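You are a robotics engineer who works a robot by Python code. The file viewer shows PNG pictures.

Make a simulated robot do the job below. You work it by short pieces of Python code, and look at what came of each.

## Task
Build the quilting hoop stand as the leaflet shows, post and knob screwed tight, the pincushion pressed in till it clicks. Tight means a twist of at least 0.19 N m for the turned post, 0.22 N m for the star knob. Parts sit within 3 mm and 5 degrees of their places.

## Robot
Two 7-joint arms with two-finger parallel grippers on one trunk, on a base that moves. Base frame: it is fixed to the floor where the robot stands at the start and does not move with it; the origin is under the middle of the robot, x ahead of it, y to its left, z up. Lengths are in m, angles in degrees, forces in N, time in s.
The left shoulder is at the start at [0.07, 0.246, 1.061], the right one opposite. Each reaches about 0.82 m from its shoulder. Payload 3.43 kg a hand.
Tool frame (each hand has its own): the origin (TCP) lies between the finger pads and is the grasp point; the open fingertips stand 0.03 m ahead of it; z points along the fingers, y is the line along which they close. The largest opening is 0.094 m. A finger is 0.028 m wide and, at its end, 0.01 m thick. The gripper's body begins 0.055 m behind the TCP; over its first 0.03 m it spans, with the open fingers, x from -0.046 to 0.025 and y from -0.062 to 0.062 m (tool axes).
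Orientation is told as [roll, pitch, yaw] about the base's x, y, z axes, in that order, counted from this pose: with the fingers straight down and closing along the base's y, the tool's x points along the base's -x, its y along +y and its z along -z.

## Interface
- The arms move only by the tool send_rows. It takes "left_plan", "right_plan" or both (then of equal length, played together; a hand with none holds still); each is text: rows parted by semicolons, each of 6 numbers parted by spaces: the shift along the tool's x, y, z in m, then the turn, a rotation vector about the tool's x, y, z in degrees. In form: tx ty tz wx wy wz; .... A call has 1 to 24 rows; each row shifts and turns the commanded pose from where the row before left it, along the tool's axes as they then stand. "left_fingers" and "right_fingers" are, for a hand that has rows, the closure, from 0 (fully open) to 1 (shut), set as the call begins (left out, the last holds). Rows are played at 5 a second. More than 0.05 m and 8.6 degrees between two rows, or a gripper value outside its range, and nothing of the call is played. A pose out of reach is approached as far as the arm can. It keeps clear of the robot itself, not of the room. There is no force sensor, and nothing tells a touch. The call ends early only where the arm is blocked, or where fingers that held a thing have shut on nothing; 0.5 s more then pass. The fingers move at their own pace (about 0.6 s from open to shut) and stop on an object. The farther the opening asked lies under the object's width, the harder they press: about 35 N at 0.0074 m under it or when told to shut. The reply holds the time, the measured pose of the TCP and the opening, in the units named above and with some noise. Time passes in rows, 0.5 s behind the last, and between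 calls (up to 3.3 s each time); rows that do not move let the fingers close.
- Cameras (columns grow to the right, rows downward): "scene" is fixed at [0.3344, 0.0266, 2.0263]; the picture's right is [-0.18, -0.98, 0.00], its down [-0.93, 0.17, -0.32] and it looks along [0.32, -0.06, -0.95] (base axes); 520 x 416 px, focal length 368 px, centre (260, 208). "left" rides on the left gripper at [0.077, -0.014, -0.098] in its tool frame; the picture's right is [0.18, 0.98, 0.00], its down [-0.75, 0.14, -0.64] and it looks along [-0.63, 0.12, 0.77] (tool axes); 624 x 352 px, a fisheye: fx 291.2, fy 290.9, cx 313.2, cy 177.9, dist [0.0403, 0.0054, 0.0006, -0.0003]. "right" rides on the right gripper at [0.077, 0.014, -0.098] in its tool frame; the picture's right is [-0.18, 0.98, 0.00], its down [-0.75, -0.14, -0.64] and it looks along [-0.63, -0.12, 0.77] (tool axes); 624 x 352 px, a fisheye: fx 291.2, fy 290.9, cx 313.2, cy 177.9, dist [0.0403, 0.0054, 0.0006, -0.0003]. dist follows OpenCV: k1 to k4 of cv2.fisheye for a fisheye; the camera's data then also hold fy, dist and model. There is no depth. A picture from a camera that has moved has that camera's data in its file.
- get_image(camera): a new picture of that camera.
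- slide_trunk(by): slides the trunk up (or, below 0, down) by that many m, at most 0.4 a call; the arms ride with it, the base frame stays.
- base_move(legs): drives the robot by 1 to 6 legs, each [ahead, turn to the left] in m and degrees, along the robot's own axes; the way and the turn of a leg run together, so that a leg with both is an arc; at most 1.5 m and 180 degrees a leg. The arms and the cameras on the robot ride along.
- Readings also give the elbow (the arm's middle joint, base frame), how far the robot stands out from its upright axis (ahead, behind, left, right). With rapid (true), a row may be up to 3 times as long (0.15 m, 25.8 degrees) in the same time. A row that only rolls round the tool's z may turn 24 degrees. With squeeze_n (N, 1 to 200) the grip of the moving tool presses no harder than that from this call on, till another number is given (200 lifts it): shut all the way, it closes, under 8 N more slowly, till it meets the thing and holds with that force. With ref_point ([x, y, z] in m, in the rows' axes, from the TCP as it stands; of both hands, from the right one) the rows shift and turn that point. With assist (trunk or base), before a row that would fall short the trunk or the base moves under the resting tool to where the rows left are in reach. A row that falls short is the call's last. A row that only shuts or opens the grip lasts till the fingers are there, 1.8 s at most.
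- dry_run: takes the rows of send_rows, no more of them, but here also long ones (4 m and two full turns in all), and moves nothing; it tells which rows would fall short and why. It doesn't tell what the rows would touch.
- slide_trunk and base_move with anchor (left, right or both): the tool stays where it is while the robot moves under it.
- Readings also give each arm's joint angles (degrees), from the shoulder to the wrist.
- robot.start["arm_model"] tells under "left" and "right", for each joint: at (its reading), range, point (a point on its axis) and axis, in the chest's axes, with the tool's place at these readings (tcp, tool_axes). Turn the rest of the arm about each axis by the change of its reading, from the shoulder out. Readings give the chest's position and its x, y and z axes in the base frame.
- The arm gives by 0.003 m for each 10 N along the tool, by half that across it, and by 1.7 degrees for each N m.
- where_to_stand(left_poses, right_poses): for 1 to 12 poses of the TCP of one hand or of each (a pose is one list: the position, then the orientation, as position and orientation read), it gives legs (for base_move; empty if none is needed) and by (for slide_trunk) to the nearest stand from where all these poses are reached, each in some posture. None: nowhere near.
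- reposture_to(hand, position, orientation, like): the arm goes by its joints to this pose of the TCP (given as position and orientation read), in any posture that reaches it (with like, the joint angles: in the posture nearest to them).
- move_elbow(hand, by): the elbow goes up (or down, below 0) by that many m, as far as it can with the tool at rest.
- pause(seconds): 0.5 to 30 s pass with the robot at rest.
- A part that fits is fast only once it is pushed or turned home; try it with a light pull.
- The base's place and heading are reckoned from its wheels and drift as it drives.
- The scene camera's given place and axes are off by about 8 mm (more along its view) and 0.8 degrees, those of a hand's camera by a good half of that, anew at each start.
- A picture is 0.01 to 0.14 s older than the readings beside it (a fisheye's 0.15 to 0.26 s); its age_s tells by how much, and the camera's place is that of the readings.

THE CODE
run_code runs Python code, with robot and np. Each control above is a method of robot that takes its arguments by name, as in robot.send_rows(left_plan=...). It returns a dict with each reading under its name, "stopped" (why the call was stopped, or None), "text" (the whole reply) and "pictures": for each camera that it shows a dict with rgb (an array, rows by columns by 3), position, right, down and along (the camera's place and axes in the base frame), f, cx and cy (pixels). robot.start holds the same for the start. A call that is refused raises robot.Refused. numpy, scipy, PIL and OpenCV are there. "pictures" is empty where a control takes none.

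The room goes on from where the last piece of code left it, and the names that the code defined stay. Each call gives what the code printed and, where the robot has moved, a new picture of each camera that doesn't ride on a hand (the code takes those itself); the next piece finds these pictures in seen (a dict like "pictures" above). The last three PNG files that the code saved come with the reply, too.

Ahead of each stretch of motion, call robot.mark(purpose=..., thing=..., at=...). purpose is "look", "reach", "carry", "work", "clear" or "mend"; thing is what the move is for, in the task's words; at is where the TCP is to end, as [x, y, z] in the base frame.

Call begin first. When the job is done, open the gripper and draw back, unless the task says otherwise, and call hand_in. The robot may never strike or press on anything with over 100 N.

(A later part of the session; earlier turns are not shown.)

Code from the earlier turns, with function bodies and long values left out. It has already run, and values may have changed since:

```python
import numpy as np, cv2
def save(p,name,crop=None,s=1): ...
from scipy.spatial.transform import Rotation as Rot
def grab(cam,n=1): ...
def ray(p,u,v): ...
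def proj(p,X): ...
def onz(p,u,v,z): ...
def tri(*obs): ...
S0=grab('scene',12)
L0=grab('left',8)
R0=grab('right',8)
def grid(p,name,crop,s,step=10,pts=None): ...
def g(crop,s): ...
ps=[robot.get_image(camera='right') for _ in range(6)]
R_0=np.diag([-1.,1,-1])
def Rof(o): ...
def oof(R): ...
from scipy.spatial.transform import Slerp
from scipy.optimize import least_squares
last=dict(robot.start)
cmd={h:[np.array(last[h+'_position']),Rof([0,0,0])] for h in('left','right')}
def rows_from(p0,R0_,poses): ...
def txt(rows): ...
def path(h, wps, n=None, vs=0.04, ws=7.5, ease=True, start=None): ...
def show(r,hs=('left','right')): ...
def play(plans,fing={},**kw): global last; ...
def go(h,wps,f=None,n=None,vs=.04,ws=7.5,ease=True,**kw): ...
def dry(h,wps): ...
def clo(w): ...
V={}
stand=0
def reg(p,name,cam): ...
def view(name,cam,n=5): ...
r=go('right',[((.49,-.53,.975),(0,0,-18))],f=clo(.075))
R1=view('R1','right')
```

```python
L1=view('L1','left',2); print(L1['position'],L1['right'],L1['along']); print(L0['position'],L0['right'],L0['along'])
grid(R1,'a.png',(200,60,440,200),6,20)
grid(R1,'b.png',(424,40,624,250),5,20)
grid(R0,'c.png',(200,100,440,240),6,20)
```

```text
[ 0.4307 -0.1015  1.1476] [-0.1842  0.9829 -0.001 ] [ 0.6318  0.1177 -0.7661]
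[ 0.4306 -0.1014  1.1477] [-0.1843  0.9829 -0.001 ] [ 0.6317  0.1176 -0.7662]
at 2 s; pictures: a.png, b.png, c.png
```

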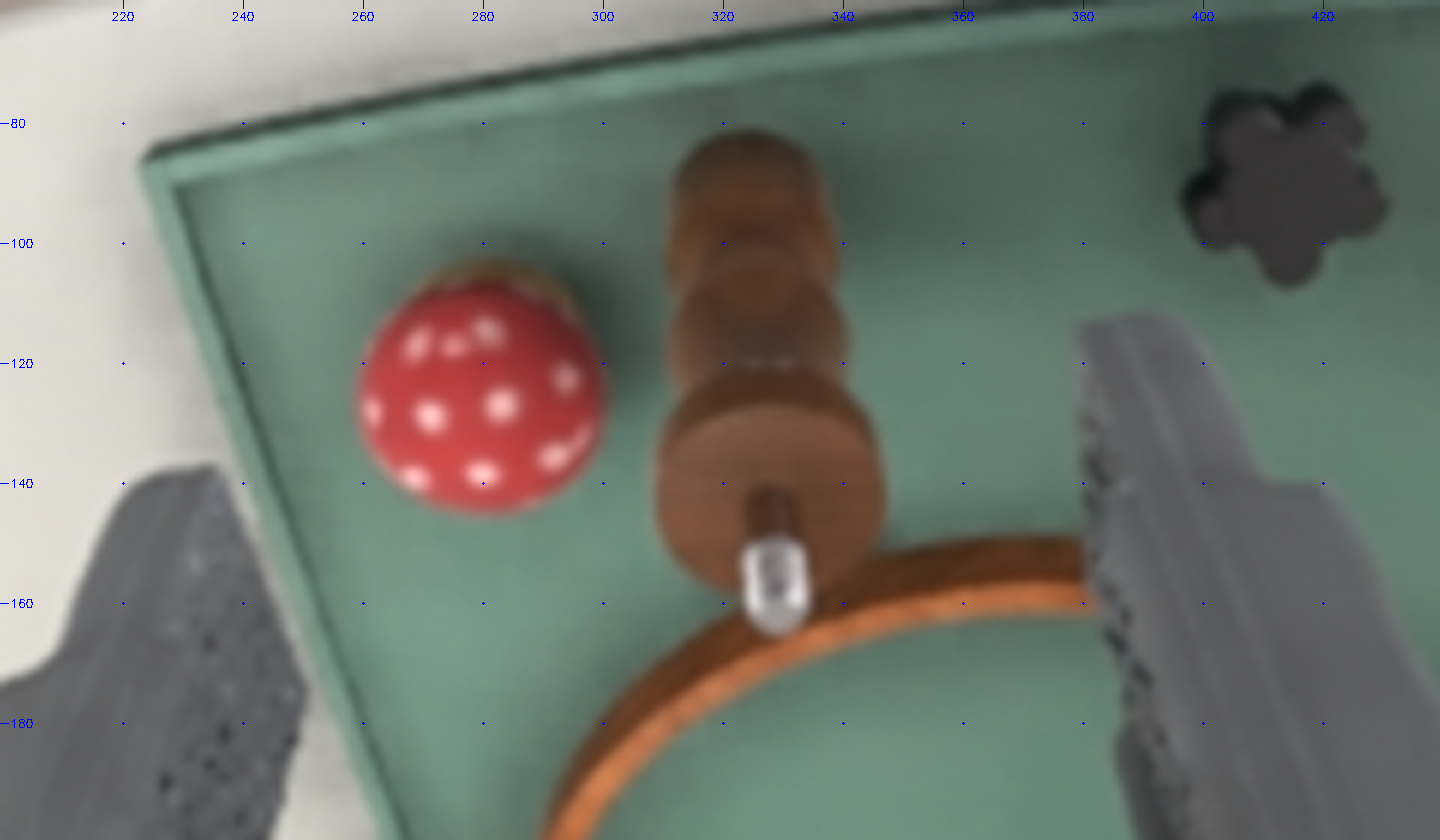

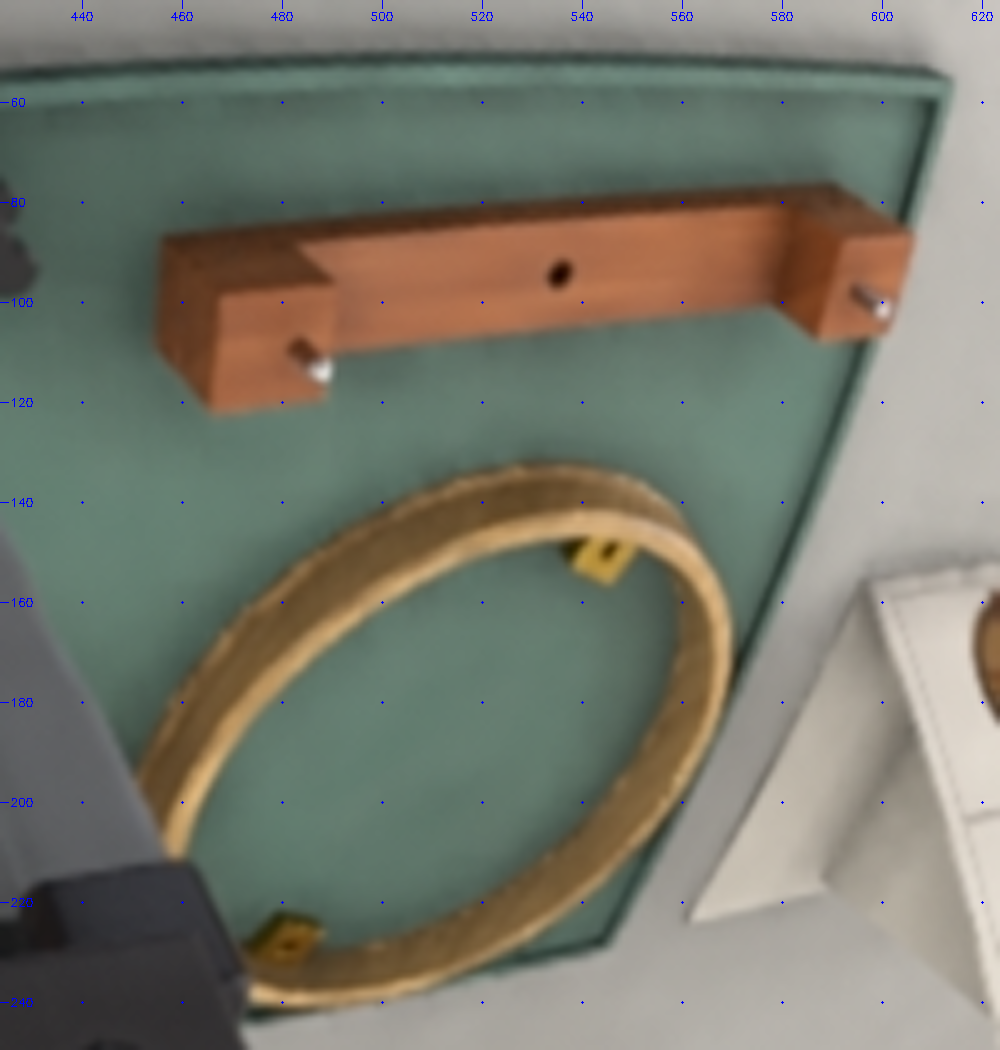

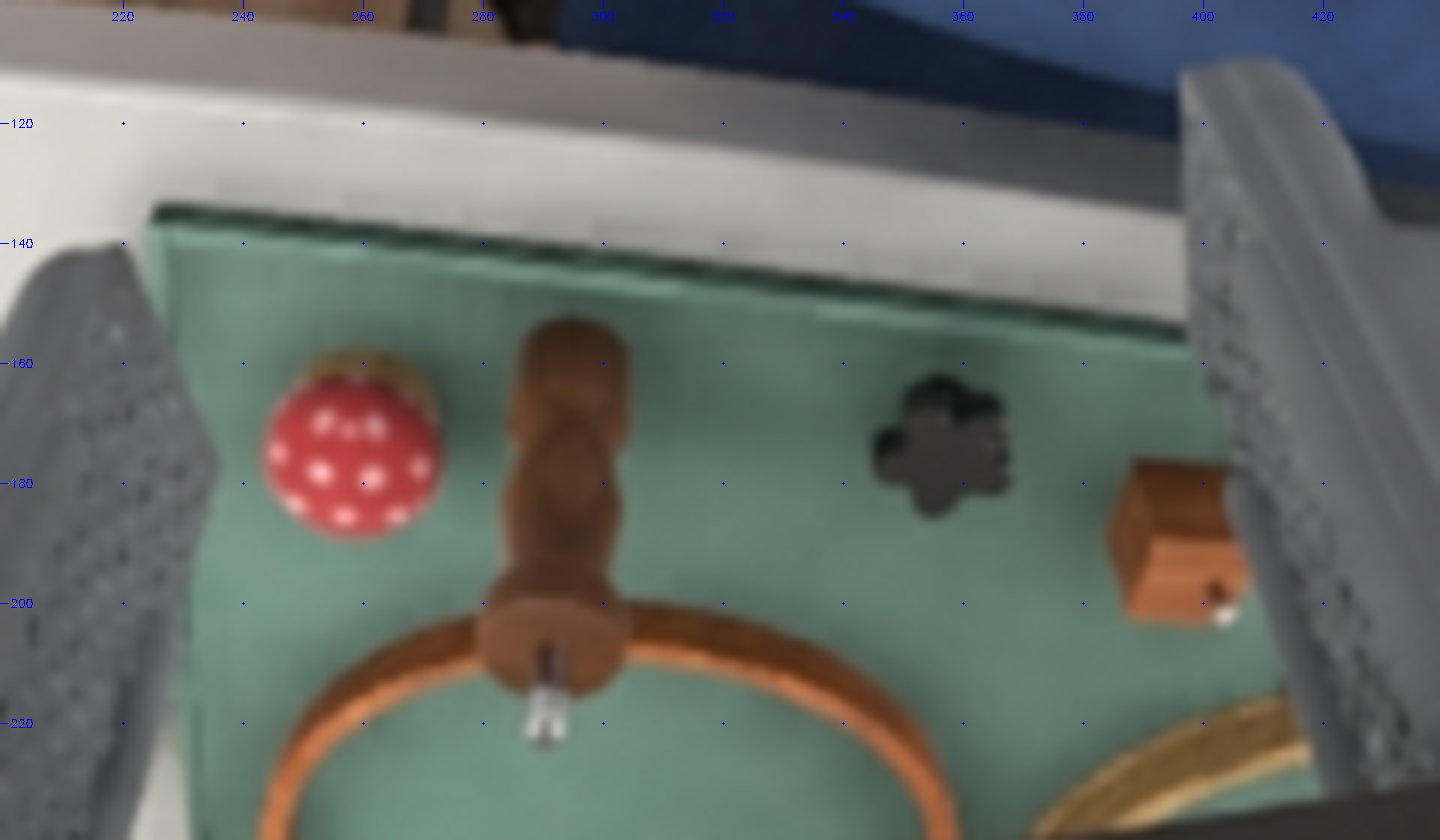

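```python
def camR(p):
    M=np.c_[p['right'],p['down'],p['along']]; U,_,Vt=np.linalg.svd(M); return U@Vt
def orth(M): U,_,Vt=np.linalg.svd(M); return U@Vt
am=robot.start['arm_model']
MN={}
for h,p,sg in(('left',L0,-1),('right',R0,1)):
    Rt=orth(np.array(am[h]['tool_axes']).T)
    MN[h]=(np.array([.077,.014*sg,-.098]),Rt.T@camR(p)); print(h,MN[h][1].T)
def toolpose(p):
    t,M=MN[p['cam']]; Rt=camR(p)@M.T; return np.array(p['position'])-Rt@t,Rt
CAL={c:np.zeros(6) for c in('left','right','scene')}; ST={0:np.zeros(3)}; DV={}
def Tst(s):
    x=ST[s]; return Rot.from_euler('z',x[2]).as_matrix(),np.array([x[0],x[1],0])
def w2o(X,s=None):
    R,t=Tst(stand if s is None else s); return (np.array(X)-t)@R
def o2w(X,s=None):
    R,t=Tst(stand if s is None else s); return np.array(X)@R.T+t
def mk(p,pos,R):
    q={k:p[k] for k in('f','fy','cx','cy','dist','model','rgb') if k in p}; q.update(position=pos,right=R[:,0],down=R[:,1],along=R[:,2]); return q
def C(name,frame='w'):
    p=V[name]; c=CAL[p['cam']]
    if frame=='t': pos,R=MN[p['cam']]
    else:
        if '_R' not in p: p['_R']=camR(p)
        R=p['_R']; pos=np.array(p['position'])
    pos=pos+R@c[:3]; R=R@Rot.from_rotvec(c[3:]).as_matrix()
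    if frame=='w' and p['cam']!='scene':
        if name in DV: pos=pos+DV[name][:3]; R=Rot.from_rotvec(DV[name][3:]).as_matrix()@R
        Rs,ts=Tst(p['stand']); pos=Rs@pos+ts; R=Rs@R
    return mk(p,pos,R)
OBS=[];FOB=[];BOB=[];PT={}
def ob(v,crop,s,sig=.5,**pts):
    f=g(crop,s)
    for k,xy in pts.items():
        OBS[:]=[o for o in OBS if not(o[0]==v and o[1]==k)]
        OBS.append((v,k,np.array(f(*xy)),sig))
def fob(v,crop,s,*l):
    for side,xs,x,y in l: FOB.append((v,side,xs,np.array(g(crop,s)(x,y))))
fob('R0',(200,100),6,(-1,1,123,243),(-1,-1,219,465),(1,1,1181,70))
fob('R1',(200,60),6,(-1,1,216,466),(-1,-1,307,688),(1,1,1075,323))
fob('L0',(130,70),4,(-1,1,368,72),(1,1,1133,203),(1,-1,1063,368))
for v,l in(('L0',[(299,467),(465,496),(866,532),(984,535)]),('R0',[(320,562),(425,560),(752,534),(892,511)])):
    for i,xy in enumerate(l): BOB.append((v,i,np.array(g((0,0),2)(*xy))))
ob('S0',(275,138),7,.4,pinR=(545,633),pinL=(168,597),knob=(699,717),hole=(346,633),cNR=(1118,849),cFR=(1104,170),cFL=(108,48),posttip=(999,683),posttop=(972,701),cush=(1020,717),lugN=(254,438),lugF=(426,173),yA=(587,617),yD=(121,571))
ob('L0',(0,0),4,pinR=(423,386),pinL=(884,563),knob=(295,233),hole=(680,427),cNL=(1109,454),cFR=(47,640),yA=(392,388),yB=(397,318),yD=(937,598))
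ob('R0',(200,100),6,pinR=(1225,615),knob=(943,460),cNR=(148,224),posttip=(545,737),posttop=(552,647),cush=(353,457),d1=(321,472),d2=(372,478),d3=(345,516),d4=(420,468),yA=(1130,620),yB=(1152,538))
ob('R0',(210,120),4,pinL=(1134,352),cNL=(1233,219))
ob('R1',(200,60),6,knob=(1290,196),cNR=(139,163),posttip=(779,617),posttop=(770,503),cush=(483,394),d1=(431,415),d2=(502,405),d3=(482,474),d4=(566,378))
ob('R1',(424,40),5,pinR=(321,372),pinL=(881,308),hole=(560,273),cNL=(953,80),cFL=(608,948),lugN=(608,551),lugF=(289,945),yA=(215,415),yB=(220,294),yD=(888,336))
ob('R0',(0,0),2,1.,rchair=(129,46),tabfoot2=(560,103))
ob('R1',(0,0),2,1.,rchair=(143,131),tabfoot2=(587,51),tabfoot=(1161,36))
ob('L0',(0,0),2,1.,tabfoot=(853,238)); ob('S0',(0,0),2,1.,tabfoot=(299,484))
GP=np.array([.012,.03,.025,.05,-.06,.025,.025,-.06])
def BA(verbose=True,thr=1.0):
    global GP
    cnt={}
    for o in OBS: cnt.setdefault(o[1],[]).append(o)
    names=[k for k in cnt if len(cnt[k])>1]; obs=[o for o in OBS if o[1] in names]
    vs=sorted({o[0] for o in obs}); hv=[v for v in vs if V[v]['cam']!='scene']
    for v in hv: ST.setdefault(V[v]['stand'],ST[max(ST)].copy())
    sts=sorted({V[v]['stand'] for v in hv}-{0})
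    for k in names:
        if k not in PT: PT[k]=tri(*[(C(o[0]),*o[2]) for o in cnt[k]])[0]
    cams=['left','right','scene']
    x0=np.concatenate([CAL[c] for c in cams]+[GP]+[ST[s] for s in sts]+[DV.get(v,np.zeros(6)) for v in hv]+[PT[k] for k in names])
    byv={v:[o for o in obs if o[0]==v] for v in vs}
    def setx(x):
        global GP
        i=0
        for c in cams: CAL[c]=x[i:i+6].copy(); i+=6
        GP=x[i:i+8].copy(); i+=8
        for s in sts: ST[s]=x[i:i+3].copy(); i+=3
        for v in hv: DV[v]=x[i:i+6].copy(); i+=6
        for k in names: PT[k]=x[i:i+3].copy(); i+=3
    def res(x,rep=False):
        setx(x); r=[]
        for v in vs:
            e=proj(C(v),np.array([PT[o[1]] for o in byv[v]]))-np.array([o[2] for o in byv[v]])
            r.append((e/np.array([o[3] for o in byv[v]])[:,None]).ravel())
            if rep: print(v,'rms %.2f'%np.sqrt((e**2).mean()),[(o[1],ee.round(1).tolist()) for o,ee in zip(byv[v],e) if np.abs(ee).max()>thr])
        ct={}
        for v,side,xs,uv in FOB:
            if v not in ct: ct[v]=C(v,'t')
            e=proj(ct[v],[xs*GP[0],side*V[v]['open']/2,GP[1]])[0]-uv; r.append(e/.7)
            if rep and np.abs(e).max()>thr: print('finger',v,side,xs,e)
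        B=[[GP[2],-GP[3],GP[4]],[GP[5],-GP[6],GP[7]],[GP[5],GP[6],GP[7]],[GP[2],GP[3],GP[4]]]
        for v,i,uv in BOB:
            if v not in ct: ct[v]=C(v,'t')
            e=proj(ct[v],B[i])[0]-uv; r.append(e/1.)
            if rep and np.abs(e).max()>thr: print('bolt',v,i,e)
        for c in cams:
            k=2 if c=='scene' else 1
            r.append(CAL[c][:3]/(.005*k)); r.append(CAL[c][3:]/np.radians(.5*k))
        r.append([(GP[0]-.013)/.002,(GP[1]-.03)/.0007,(GP[2]-.025)/.01])
        for s in sts: r.append(ST[s]/[.05,.05,.05])
        for v in hv: r.append(DV[v][:3]/.0003); r.append(DV[v][3:]/np.radians(.05))
        return np.concatenate(r)
    so=least_squares(res,x0,x_scale=1e-3,loss='soft_l1',f_scale=2.,max_nfev=40)
    res(so.x,verbose)
    sd=np.sqrt(np.diag(np.linalg.pinv(so.jac.T@so.jac)))
    for i,c in enumerate(cams): print(c,'mm',CAL[c][:3]*1e3,'deg',np.degrees(CAL[c][3:]),'sd',(sd[6*i:6*i+3]*1e3).round(1),np.degrees(sd[6*i+3:6*i+6]).round(2))
    print('GP',GP,'ST',ST)
BA()
for k,v in PT.items(): print(k,v)
```

```text
left [[ 0.1842  0.9829  0.0008]
 [-0.7531  0.1417 -0.6425]
 [-0.6316  0.1177  0.7663]]
right [[-0.1857  0.9826  0.0003]
 [-0.7533 -0.1421 -0.6421]
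 [-0.6309 -0.1194  0.7666]]
L0 rms 0.22 []
R0 rms 0.20 []
R1 rms 0.22 []
S0 rms 0.20 []
left mm [-0.869   1.4447  6.272 ] deg [-0.7409 -0.2988  0.0926] sd [0.4 0.7 0.7] [0.23 0.17 0.1 ]
right mm [ 1.4916 -5.7713 -6.4905] deg [-0.2333  0.3301 -0.2277] sd [0.4 0.7 0.7] [0.18 0.15 0.13]
scene mm [1.0539 1.2797 3.1526] deg [0.7317 0.9233 0.3626] sd [6.5 6.8 5.5] [0.31 0.3  0.18]
GP [ 0.0133  0.0299  0.0244  0.0386 -0.0621  0.0242  0.0212 -0.062 ] ST {0: array([0., 0., 0.])}
pinR [ 0.6255 -0.3741  0.8035]
pinL [ 0.6787 -0.1935  0.8031]
knob [ 0.5772 -0.4462  0.7775]
hole [ 0.6518 -0.2842  0.7699]
cNR [ 0.4751 -0.6405  0.7604]
cFR [ 0.8338 -0.7603  0.7632]
cFL [ 1.0076 -0.24    0.7633]
posttip [ 0.5435 -0.5424  0.8897]
posttop [ 0.543  -0.5421  0.8631]
cush [ 0.5443 -0.6012  0.7816]
lugN [ 0.7654 -0.2636  0.7648]
lugF [ 0.8986 -0.3926  0.7677]
yA [ 0.6335 -0.399   0.7928]
yD [ 0.7008 -0.1763  0.7908]
cNL [ 0.6487 -0.1196  0.7577]
yB [ 0.6044 -0.3911  0.7904]
d1 [ 0.537  -0.6062  0.7955]
d2 [ 0.5419 -0.5937  0.7949]
d3 [ 0.5525 -0.6045  0.796 ]
d4 [ 0.545  -0.5822  0.7896]
rchair [ 0.1284 -1.537   0.0264]
tabfoot2 [ 0.5595 -0.6489 -0.0225]
tabfoot [0.9503 0.512  0.013 ]
at 2 s; pictures: none, as the robot has not moved
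```

```python
go('right',[((.535,-.540,.94),(0,0,-36)),((.543,-.542,.91),(0,0,-40))],f=clo(.06))
R2=view('R2','right'); tp=toolpose(R2); print(tp[0],oof(tp[1]))
uv=proj(C('R2'),np.array(list(PT.values())))
grid(R2,'a.png',(0,0,624,352),2,40,uv)
grid(R2,'b.png',(180,10,420,190),5,20,uv)
grid(R2,'c.png',(400,30,624,270),4,20,uv)
```

```text
t 3.5 stopped None base [-0.0029, -0.0015, -0.1] chest z 1.0604
  right [0.5429, -0.5427, 0.9102] [0.0, 0.0, -39.9] 0.0602 [125.1, 11.2, -41.4, 64.7, 52.3, -79.9, 16.3] | cmd [ 0.543 -0.542  0.91 ] [  0.   0. -40.]
[ 0.543  -0.5418  0.9099] [  0.0047   0.0682 -39.774 ]
at 3 s; pictures: scene, a.png, b.png, c.png
```

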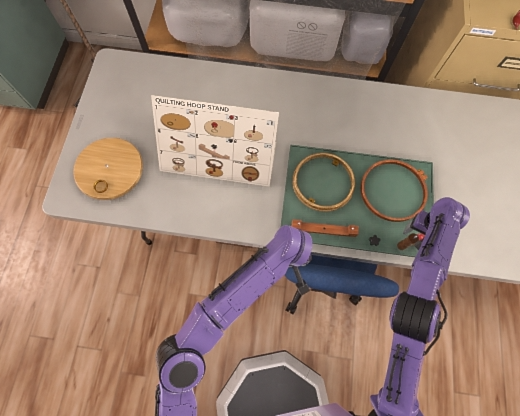

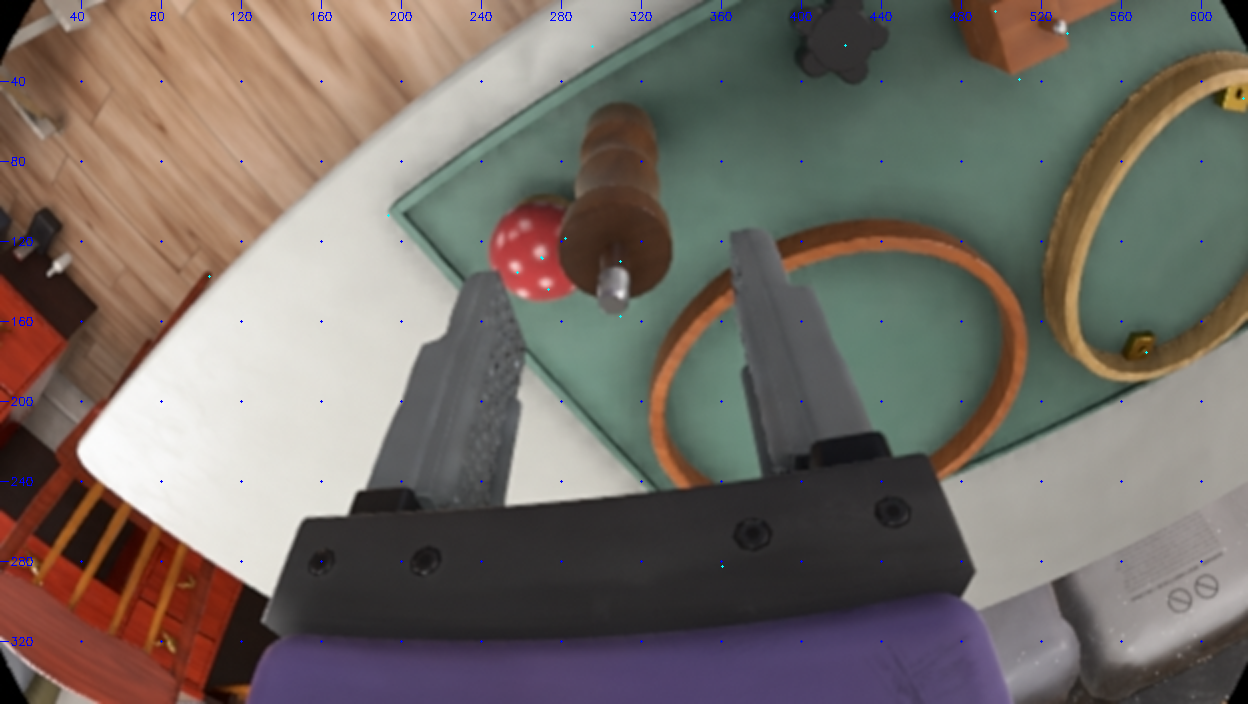

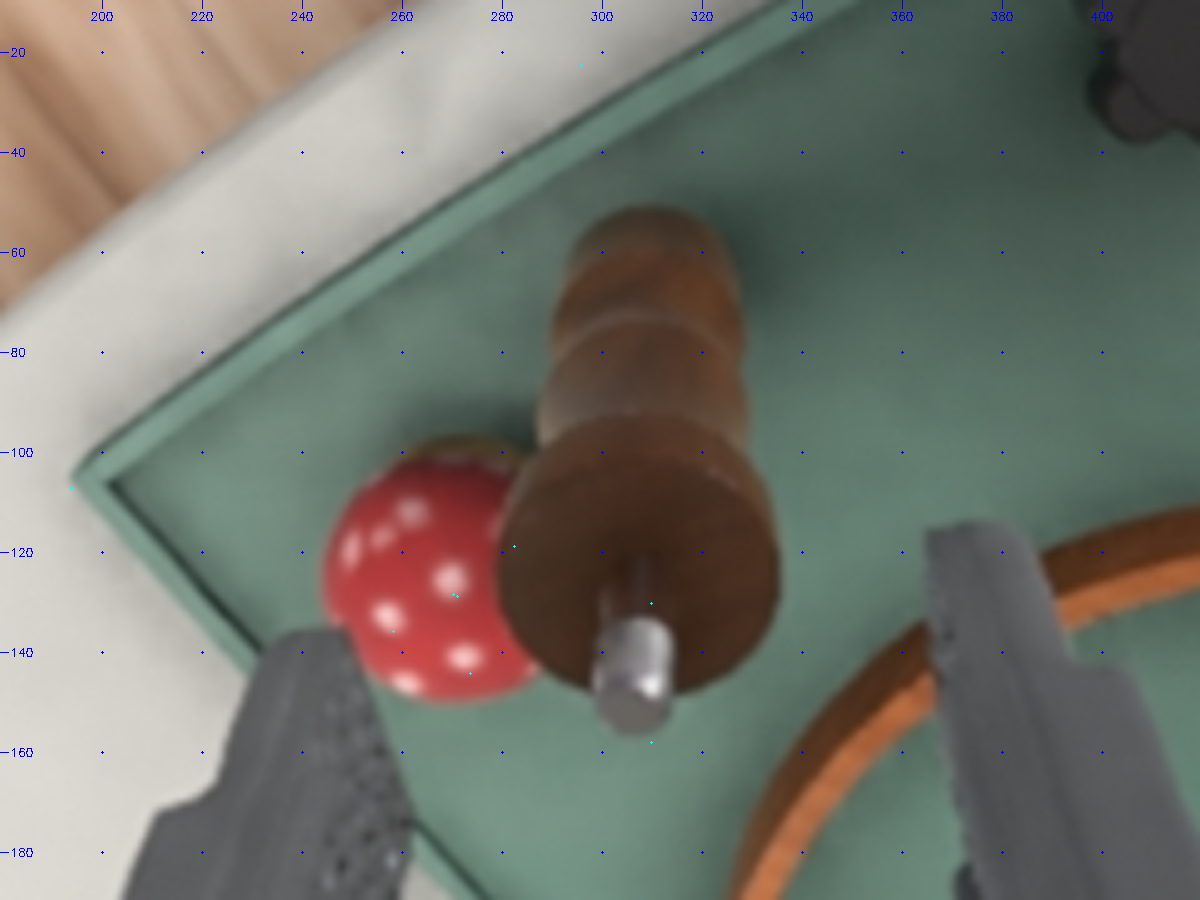

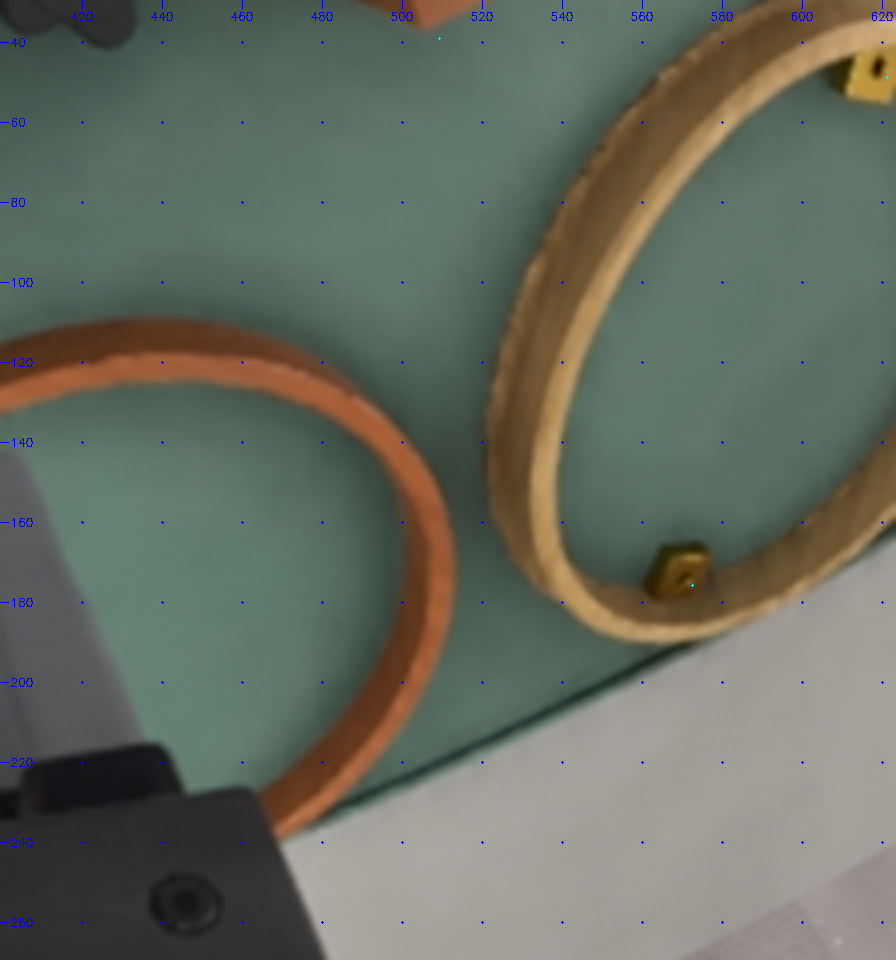

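```python
ob('R2',(180,10),5,cNR=(69,476),posttip=(634,701),posttop=(639,574),d1=(388,616),d2=(450,580),d3=(464,657))
ob('R2',(400,30),4,lugN=(878,67),lugF=(682,578),yA=(423,30))
ob('R2',(0,0),2,.8,pinR=(1061,27),knob=(843,39),rchair=(212,269))
fob('R2',(180,10),5,(-1,1,346,628),(-1,-1,416,822),(1,1,925,529))
BA()
for k,v in PT.items(): print(k,v)
for v in ['R0','R1','R2','L0']:
    tp=toolpose(V[v]); print(v,tp[0],oof(tp[1]),V[v]['tcp_read'],DV[v][:3]*1e3,np.degrees(DV[v][3:]))
```

```text
L0 rms 0.24 []
R0 rms 0.35 [('rchair', [0.7, -1.3])]
R1 rms 0.39 [('posttip', [0.2, -1.3]), ('rchair', [1.2, -0.3])]
R2 rms 0.55 [('rchair', [-0.5, 2.1])]
S0 rms 0.23 []
left mm [-1.1124  2.4995  6.715 ] deg [-0.2767 -0.1694  0.2066] sd [0.4 0.6 0.7] [0.18 0.15 0.09]
right mm [ 1.5254 -4.5663 -6.1154] deg [ 0.2538  0.3327 -0.2732] sd [0.4 0.6 0.7] [0.13 0.13 0.12]
scene mm [ 2.0127 -0.1065  4.2295] deg [0.5375 0.8704 0.3473] sd [6.3 6.6 5.2] [0.28 0.29 0.17]
GP [ 0.0133  0.0299  0.0237  0.0384 -0.0622  0.0236  0.0212 -0.0621] ST {0: array([0., 0., 0.])}
pinR [ 0.6236 -0.3736  0.8015]
pinL [ 0.6768 -0.1929  0.8011]
knob [ 0.5751 -0.4453  0.7762]
hole [ 0.6496 -0.2835  0.7681]
cNR [ 0.4734 -0.6399  0.758 ]
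cFR [ 0.8321 -0.7605  0.7584]
cFL [ 1.0058 -0.2391  0.7583]
posttip [ 0.5403 -0.5409  0.8894]
posttop [ 0.5405 -0.541   0.8624]
cush [ 0.5421 -0.6002  0.7801]
lugN [ 0.763  -0.2629  0.7623]
lugF [ 0.8972 -0.3925  0.7628]
yA [ 0.6319 -0.399   0.7899]
yD [ 0.6987 -0.1756  0.7889]
cNL [ 0.6463 -0.119   0.7562]
yB [ 0.6023 -0.3905  0.7887]
d1 [ 0.5353 -0.6055  0.7935]
d2 [ 0.5397 -0.5927  0.7935]
d3 [ 0.5505 -0.6036  0.7942]
d4 [ 0.543  -0.5814  0.7879]
rchair [ 0.1103 -1.5753 -0.0241]
tabfoot2 [ 0.5499 -0.6451 -0.02  ]
tabfoot [0.9416 0.5134 0.0128]
R0 [ 0.3547 -0.4795  1.0367] [-0.0286 -0.0229  0.    ] (array([ 0.3543, -0.4793,  1.0378]), [-0.1, 0.0, 0.0]) [-0.0168 -0.0192  0.1208] [ 0.0271 -0.0151 -0.0149]
R1 [ 0.4894 -0.5303  0.9757] [ -0.1526  -0.1467 -17.7357] (array([ 0.4895, -0.5322,  0.9746]), [-0.2, 0.0, -17.8]) [-0.3752  0.2779 -1.3639] [ 0.0213  0.0832 -0.0049]
R2 [ 0.543  -0.5418  0.9099] [  0.0047   0.0682 -39.774 ] (array([ 0.5429, -0.5427,  0.9102]), [0.0, 0.0, -39.9]) [ 0.3856 -0.2656  0.7246] [-0.0528 -0.0249  0.0447]
L0 [ 0.5076 -0.0874  1.0497] [-0.0115 -0.0057  0.0057] (array([ 0.5074, -0.0883,  1.0485]), [0.0, 0.0, 0.0]) [ 0.0096  0.0119 -0.0279] [ 0.0098 -0.0056 -0.0085]
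at 3 s; pictures: none, as the robot has not moved
```

```python
R2b=view('R2b','right'); tp=toolpose(R2b); print(tp[0],oof(tp[1]))
def gray(p): return cv2.cvtColor(p['rgb'],cv2.COLOR_RGB2GRAY)
def klt(a,b,pts,w=15):
    p1,st,_=cv2.calcOpticalFlowPyrLK(gray(a),gray(b),np.float32(pts).reshape(-1,1,2),None,winSize=(w,w),maxLevel=2); return p1.reshape(-1,2)
oo=[o for o in OBS if o[0]=='R2']
p1=klt(R2,R2b,[o[2] for o in oo])
for o,q in zip(oo,p1): print(o[1],q-o[2])
```

```text
[ 0.543  -0.5418  0.9099] [  0.0047   0.0682 -39.774 ]
cNR [ 0.2621 -0.1533]
posttip [0.0081 0.008 ]
posttop [ 0.0469 -0.3405]
d1 [-0.0109 -0.031 ]
d2 [ 0.0257 -0.0321]
d3 [ 0.023  -0.0408]
lugN [-0.032   0.0524]
lugF [-0.0132 -0.0246]
yA [-0.2481 -0.1598]
pinR [-0.0153  0.0123]
knob [-0.5306  0.3634]
rchair [-0.0829  0.0073]
at 3 s; pictures: none, as the robot has not moved
```

```python
last=robot.pause(seconds=.5); show(last,['right'])
R2b=view('R2b','right'); tp=toolpose(R2b); print(tp[0],oof(tp[1]))
p1=klt(R2,R2b,[o[2] for o in oo])
for o,q in zip(oo,p1): print(o[1],q-o[2])
```

```text
t 4.0 stopped None base [-0.0029, -0.0015, -0.1] chest z 1.0603
  right [0.5427, -0.5427, 0.9101] [0.0, -0.1, -39.8] 0.0602 [125.2, 11.1, -41.4, 64.8, 52.3, -79.8, 16.1] | cmd [ 0.543 -0.542  0.91 ] [  0.   0. -40.]
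[ 0.5429 -0.5418  0.9098] [  0.0309   0.0003 -39.7237]
cNR [-1.2331  0.6564]
posttip [-0.5122  1.8538]
posttop [-1.2498  1.1164]
d1 [-0.7848  0.7629]
d2 [-0.647   0.7892]
d3 [-0.6939  0.7923]
lugN [ 1.1826 -0.6177]
lugF [ 0.6248 -0.1732]
yA [ 1.2179 -0.3719]
pinR [ 1.2791 -0.6785]
knob [ 0.3481 -0.4952]
rchair [-0.4268  0.1523]
at 4 s; pictures: scene
```

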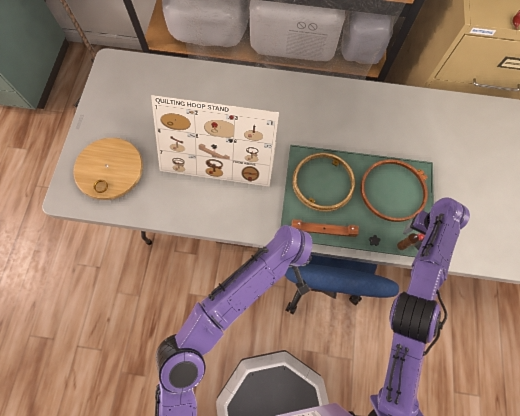

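```python
import inspect
for o,q in zip(oo,p1): OBS.append(('R2b',o[1],q.astype(float) if o[1]!='posttop' else o[2]+[-.45,1.2],o[3]))
OBS[:]=[o for o in OBS if o[0]!='R2']
LOOSE={'R1':6}
def BA(verbose=True,thr=1.0):
    global GP
    cnt={}
    for o in OBS: cnt.setdefault(o[1],[]).append(o)
    names=[k for k in cnt if len(cnt[k])>1]; obs=[o for o in OBS if o[1] in names]
    vs=sorted({o[0] for o in obs}); hv=[v for v in vs if V[v]['cam']!='scene']
    for v in hv: ST.setdefault(V[v]['stand'],ST[max(ST)].copy())
    sts=sorted({V[v]['stand'] for v in hv}-{0})
    for k in names:
        if k not in PT: PT[k]=tri(*[(C(o[0]),*o[2]) for o in cnt[k]])[0]
    cams=['left','right','scene']
    x0=np.concatenate([CAL[c] for c in cams]+[GP]+[ST[s] for s in sts]+[DV.get(v,np.zeros(6)) for v in hv]+[PT[k] for k in names])
    byv={v:[o for o in obs if o[0]==v] for v in vs}
    def setx(x):
        global GP
        i=0
        for c in cams: CAL[c]=x[i:i+6].copy(); i+=6
        GP=x[i:i+8].copy(); i+=8
        for s in sts: ST[s]=x[i:i+3].copy(); i+=3
        for v in hv: DV[v]=x[i:i+6].copy(); i+=6
        for k in names: PT[k]=x[i:i+3].copy(); i+=3
    def res(x,rep=False):
        setx(x); r=[]
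        for v in vs:
            e=proj(C(v),np.array([PT[o[1]] for o in byv[v]]))-np.array([o[2] for o in byv[v]])
            r.append((e/np.array([o[3] for o in byv[v]])[:,None]).ravel())
            if rep: print(v,'rms %.2f'%np.sqrt((e**2).mean()),(DV[v][:3]*1e3).round(1) if v in DV else '',[(o[1],ee.round(1).tolist()) for o,ee in zip(byv[v],e) if np.abs(ee).max()>thr])
        ct={}
        for v,side,xs,uv in FOB:
            if v not in ct: ct[v]=C(v,'t')
            e=proj(ct[v],[xs*GP[0],side*V[v]['open']/2,GP[1]])[0]-uv; r.append(e/.7)
            if rep and np.abs(e).max()>thr: print('finger',v,side,xs,e)
        B=[[GP[2],-GP[3],GP[4]],[GP[5],-GP[6],GP[7]],[GP[5],GP[6],GP[7]],[GP[2],GP[3],GP[4]]]
        for v,i,uv in BOB:
            if v not in ct: ct[v]=C(v,'t')
            e=proj(ct[v],B[i])[0]-uv; r.append(e/1.)
            if rep and np.abs(e).max()>thr: print('bolt',v,i,e)
        for c in cams:
            k=2 if c=='scene' else 1
            r.append(CAL[c][:3]/(.005*k)); r.append(CAL[c][3:]/np.radians(.5*k))
        r.append([(GP[0]-.013)/.002,(GP[1]-.03)/.0007,(GP[2]-.025)/.01])
        for s in sts: r.append(ST[s]/[.1,.1,.1])
        for v in hv: k=LOOSE.get(v,1); r.append(DV[v][:3]/.0003/k); r.append(DV[v][3:]/np.radians(.05)/k)
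        return np.concatenate(r)
    so=least_squares(res,x0,x_scale=1e-3,loss='soft_l1',f_scale=2.,max_nfev=30)
    res(so.x,verbose)
    sd=np.sqrt(np.diag(np.linalg.pinv(so.jac.T@so.jac)))
    for i,c in enumerate(cams): print(c,'mm',CAL[c][:3]*1e3,'deg',np.degrees(CAL[c][3:]),'sd',(sd[6*i:6*i+3]*1e3).round(1),np.degrees(sd[6*i+3:6*i+6]).round(2))
    print('GP',GP,'ST',ST)
BA()
for k in ['posttip','posttop','cush','knob','hole','pinR','pinL','lugN','lugF']: print(k,PT[k])
def go(h,wps,f=None,n=None,vs=.04,ws=7.5,ease=True,hold=0,**kw):
    ps=path(h,wps,n,vs,ws,ease); return play({h:ps+[ps[-1]]*hold},{h:f},**kw)
```

```text
L0 rms 0.26 [-0. -0. -0.] []
R0 rms 0.30 [-0.1  0.   0. ] [('rchair', [0.6, -1.0])]
R1 rms 0.30 [-1.3  0.7 -2.1] []
R2b rms 0.51 [ 0.1 -0.   0.1] [('knob', [-1.0, 0.4]), ('rchair', [-0.4, 2.0])]
S0 rms 0.23  []
left mm [-0.7741  2.3132  6.5582] deg [-0.3306 -0.3151  0.233 ] sd [0.4 0.6 0.7] [0.17 0.15 0.09]
right mm [ 1.3343 -4.8271 -6.1761] deg [ 0.1385  0.3883 -0.1798] sd [0.4 0.6 0.7] [0.12 0.13 0.12]
scene mm [1.9744 0.6288 6.8684] deg [0.5583 0.9309 0.4102] sd [6.3 6.6 5.2] [0.28 0.29 0.17]
GP [ 0.0133  0.0299  0.0243  0.0382 -0.0624  0.0242  0.021  -0.0624] ST {0: array([0., 0., 0.])}
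posttip [ 0.5394 -0.5404  0.8906]
posttop [ 0.5396 -0.5405  0.8636]
cush [ 0.5411 -0.5991  0.782 ]
knob [ 0.5741 -0.445   0.7779]
hole [ 0.6488 -0.2839  0.7693]
pinR [ 0.6225 -0.3735  0.8031]
pinL [ 0.6759 -0.1935  0.8025]
lugN [ 0.7609 -0.2632  0.7647]
lugF [ 0.8948 -0.3923  0.7653]
at 4 s; pictures: none, as the robot has not moved
```

```python
robot.mark(purpose='reach',thing='turned post',at=[.5396,-.5405,.849])
go('right',[((.5397,-.5407,.88),None),((.5397,-.5407,.849),None)],vs=.025)
def grip(h,f,sq=None,n=1):
    kw={} if sq is None else dict(squeeze_n=sq)
    return play({h:[tuple(cmd[h])]*n},{h:f},**kw)
grip('right',1,30)
R3=view('R3','right'); tp=toolpose(R3); print(tp[0],oof(tp[1]))
def circ(c,r,n=48,R=np.eye(3)):
    a=np.linspace(0,2*np.pi,n,endpoint=False); return np.array(c)+np.c_[r*np.cos(a),r*np.sin(a),0*a]@R.T
ct=C('R3','t')
uv=proj(ct,np.r_[circ([0,0,-.0146],.0165),circ([0,0,-.0416],.0037,16),circ([0,0,.096],.0145)])
grid(R3,'a.png',(200,40,420,260),5,20,uv)
```

```text
t 5.4 stopped None base [-0.0029, -0.0015, -0.1] chest z 1.0604
  right [0.5391, -0.5399, 0.849] [0.0, -0.1, -39.8] 0.0602 [120.1, 12.0, -38.8, 67.0, 51.6, -71.3, 11.8] | cmd [ 0.5397 -0.5407  0.849 ] [  0.   0. -40.]
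t 6.6 stopped None base [-0.0029, -0.0015, -0.1] chest z 1.0603
  right [0.5393, -0.5402, 0.8485] [0.0, 0.0, -39.8] 0.0327 [120.0, 12.2, -38.8, 66.7, 51.6, -71.4, 11.8] | cmd [ 0.5397 -0.5407  0.849 ] [  0.   0. -40.]
[ 0.5391 -0.5394  0.8483] [  0.0989  -0.001  -39.7181]
at 7 s; pictures: scene, a.png
```

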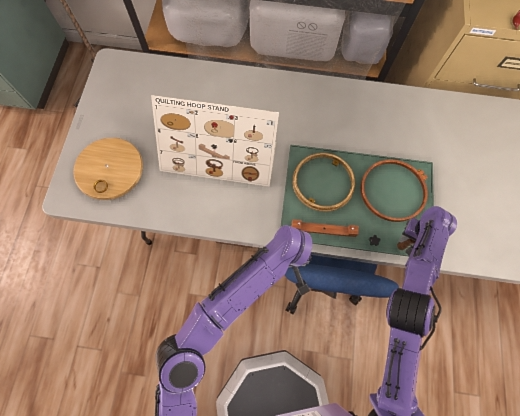

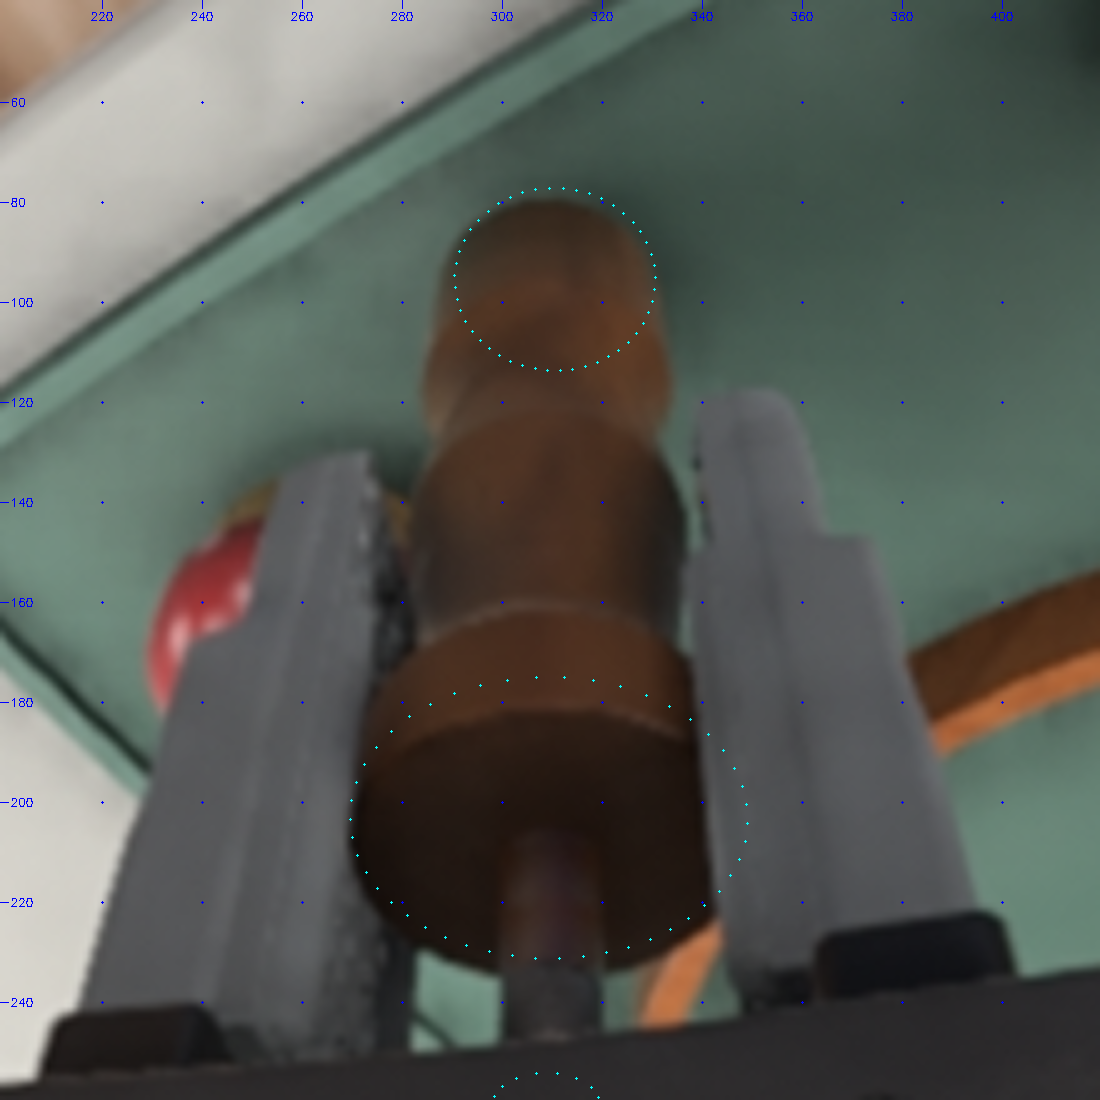

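```python
def go2(wl,wr,fl=None,fr=None,hold=0,vs=.04,ws=7.5,**kw):
    n=max(len(path('left',wl,None,vs,ws)),len(path('right',wr,None,vs,ws)))
    a=path('left',wl,n,vs,ws); b=path('right',wr,n,vs,ws)
    return play({'left':a+[a[-1]]*hold,'right':b+[b[-1]]*hold},{'left':fl,'right':fr},**kw)
def sync(h,level=True):
    p=grab(h,1); p['cam']=h; t,R=toolpose(p); cmd[h]=[t,R]; return t,oof(R)
def meas(h):
    p=grab(h,1); p['cam']=h; t,R=toolpose(p); return t,oof(R)
def drive(legs):
    global last,stand
    last=robot.base_move(legs=legs); print(last['text'])
    stand+=1; ST[stand]=ST[stand-1].copy()
    for h in('left','right'): print(h,sync(h))
robot.mark(purpose='carry',thing='turned post',at=[.42,-.36,1.06])
go2([((.52,.20,1.0),(0,0,10))],[((.5397,-.5407,.93),None),((.50,-.49,1.02),(0,0,-30)),((.42,-.36,1.06),(0,0,-10))],fl=clo(.075))
robot.mark(purpose='reach',thing='pincushion',at=[.541,-.599,.79])
drive([[0,-63],[.16,0]])
```

```text
t 9.3 stopped None base [-0.0029, -0.0015, -0.1] chest z 1.0603
  left [0.5202, 0.201, 0.9999] [-0.1, 0.0, 9.9] 0.0751 [125.1, 42.4, 65.1, 93.8, 81.0, 107.6, -158.9] | cmd [0.52 0.2  1.  ] [ 0.  0. 10.]
  right [0.4196, -0.3608, 1.0615] [0.0, 0.1, -10.2] 0.0327 [167.6, -18.5, -32.4, 108.5, 48.0, -85.4, -2.7] | cmd [ 0.42 -0.36  1.06] [  0.   0. -10.]
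time: 13.9
left_position: [0.4841, -0.5257, 0.9986]
left_orientation: [-0.1, 0.1, -53.8]
left_opening: 0.0751
left_joint angles: [125.2, 42.4, 65.0, 93.8, 80.9, 107.6, -158.8]
left_elbow: [0.5701, -0.199, 1.1853]
right_position: [-0.0641, -0.6843, 1.0597]
right_orientation: [-0.1, 0.2, -74.0]
right_opening: 0.0327
right_joint angles: [167.6, -18.4, -32.3, 108.5, 47.9, -85.4, -2.6]
right_elbow: [-0.0129, -0.3588, 1.3292]
trunk travel left (down, up): [-0.641, 0.199]
robot x, y, heading: [0.0694, -0.1469, -63.8]
stands out: [0.576, 0.272, 0.499, 0.416]
chest position: [0.0732, -0.1491, 1.0611]
chest axes: [[0.4421, -0.8969, -0.0021], [0.8969, 0.4421, 0.0], [0.0009, -0.0019, 1.0]]
left (array([ 0.483 , -0.5272,  0.9991]), array([ -0.1555,   0.1738, -53.7292]))
right (array([-0.0628, -0.6847,  1.06  ]), array([ -0.1553,   0.1726, -73.8504]))
at 14 s; pictures: scene
```

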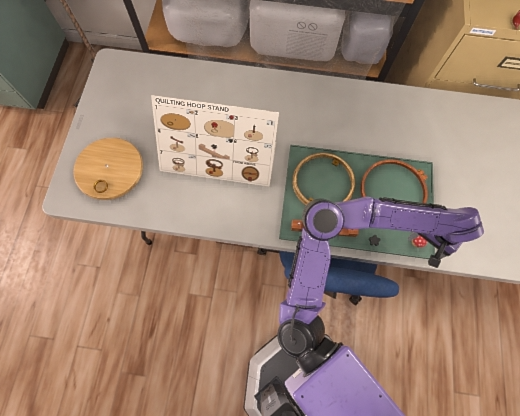

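```python
L2=view('L2','left'); LOOSE['L2']=3
uv=proj(C('L2'),np.array(list(PT.values())))
grid(L2,'a.png',(0,0,624,352),2,40,uv)
grid(L2,'b.png',(220,0,480,200),5,20,uv)
R4=view('R4','right'); grid(R4,'c.png',(200,40,420,260),5,20)
```

```text
at 14 s; pictures: a.png, b.png, c.png
```

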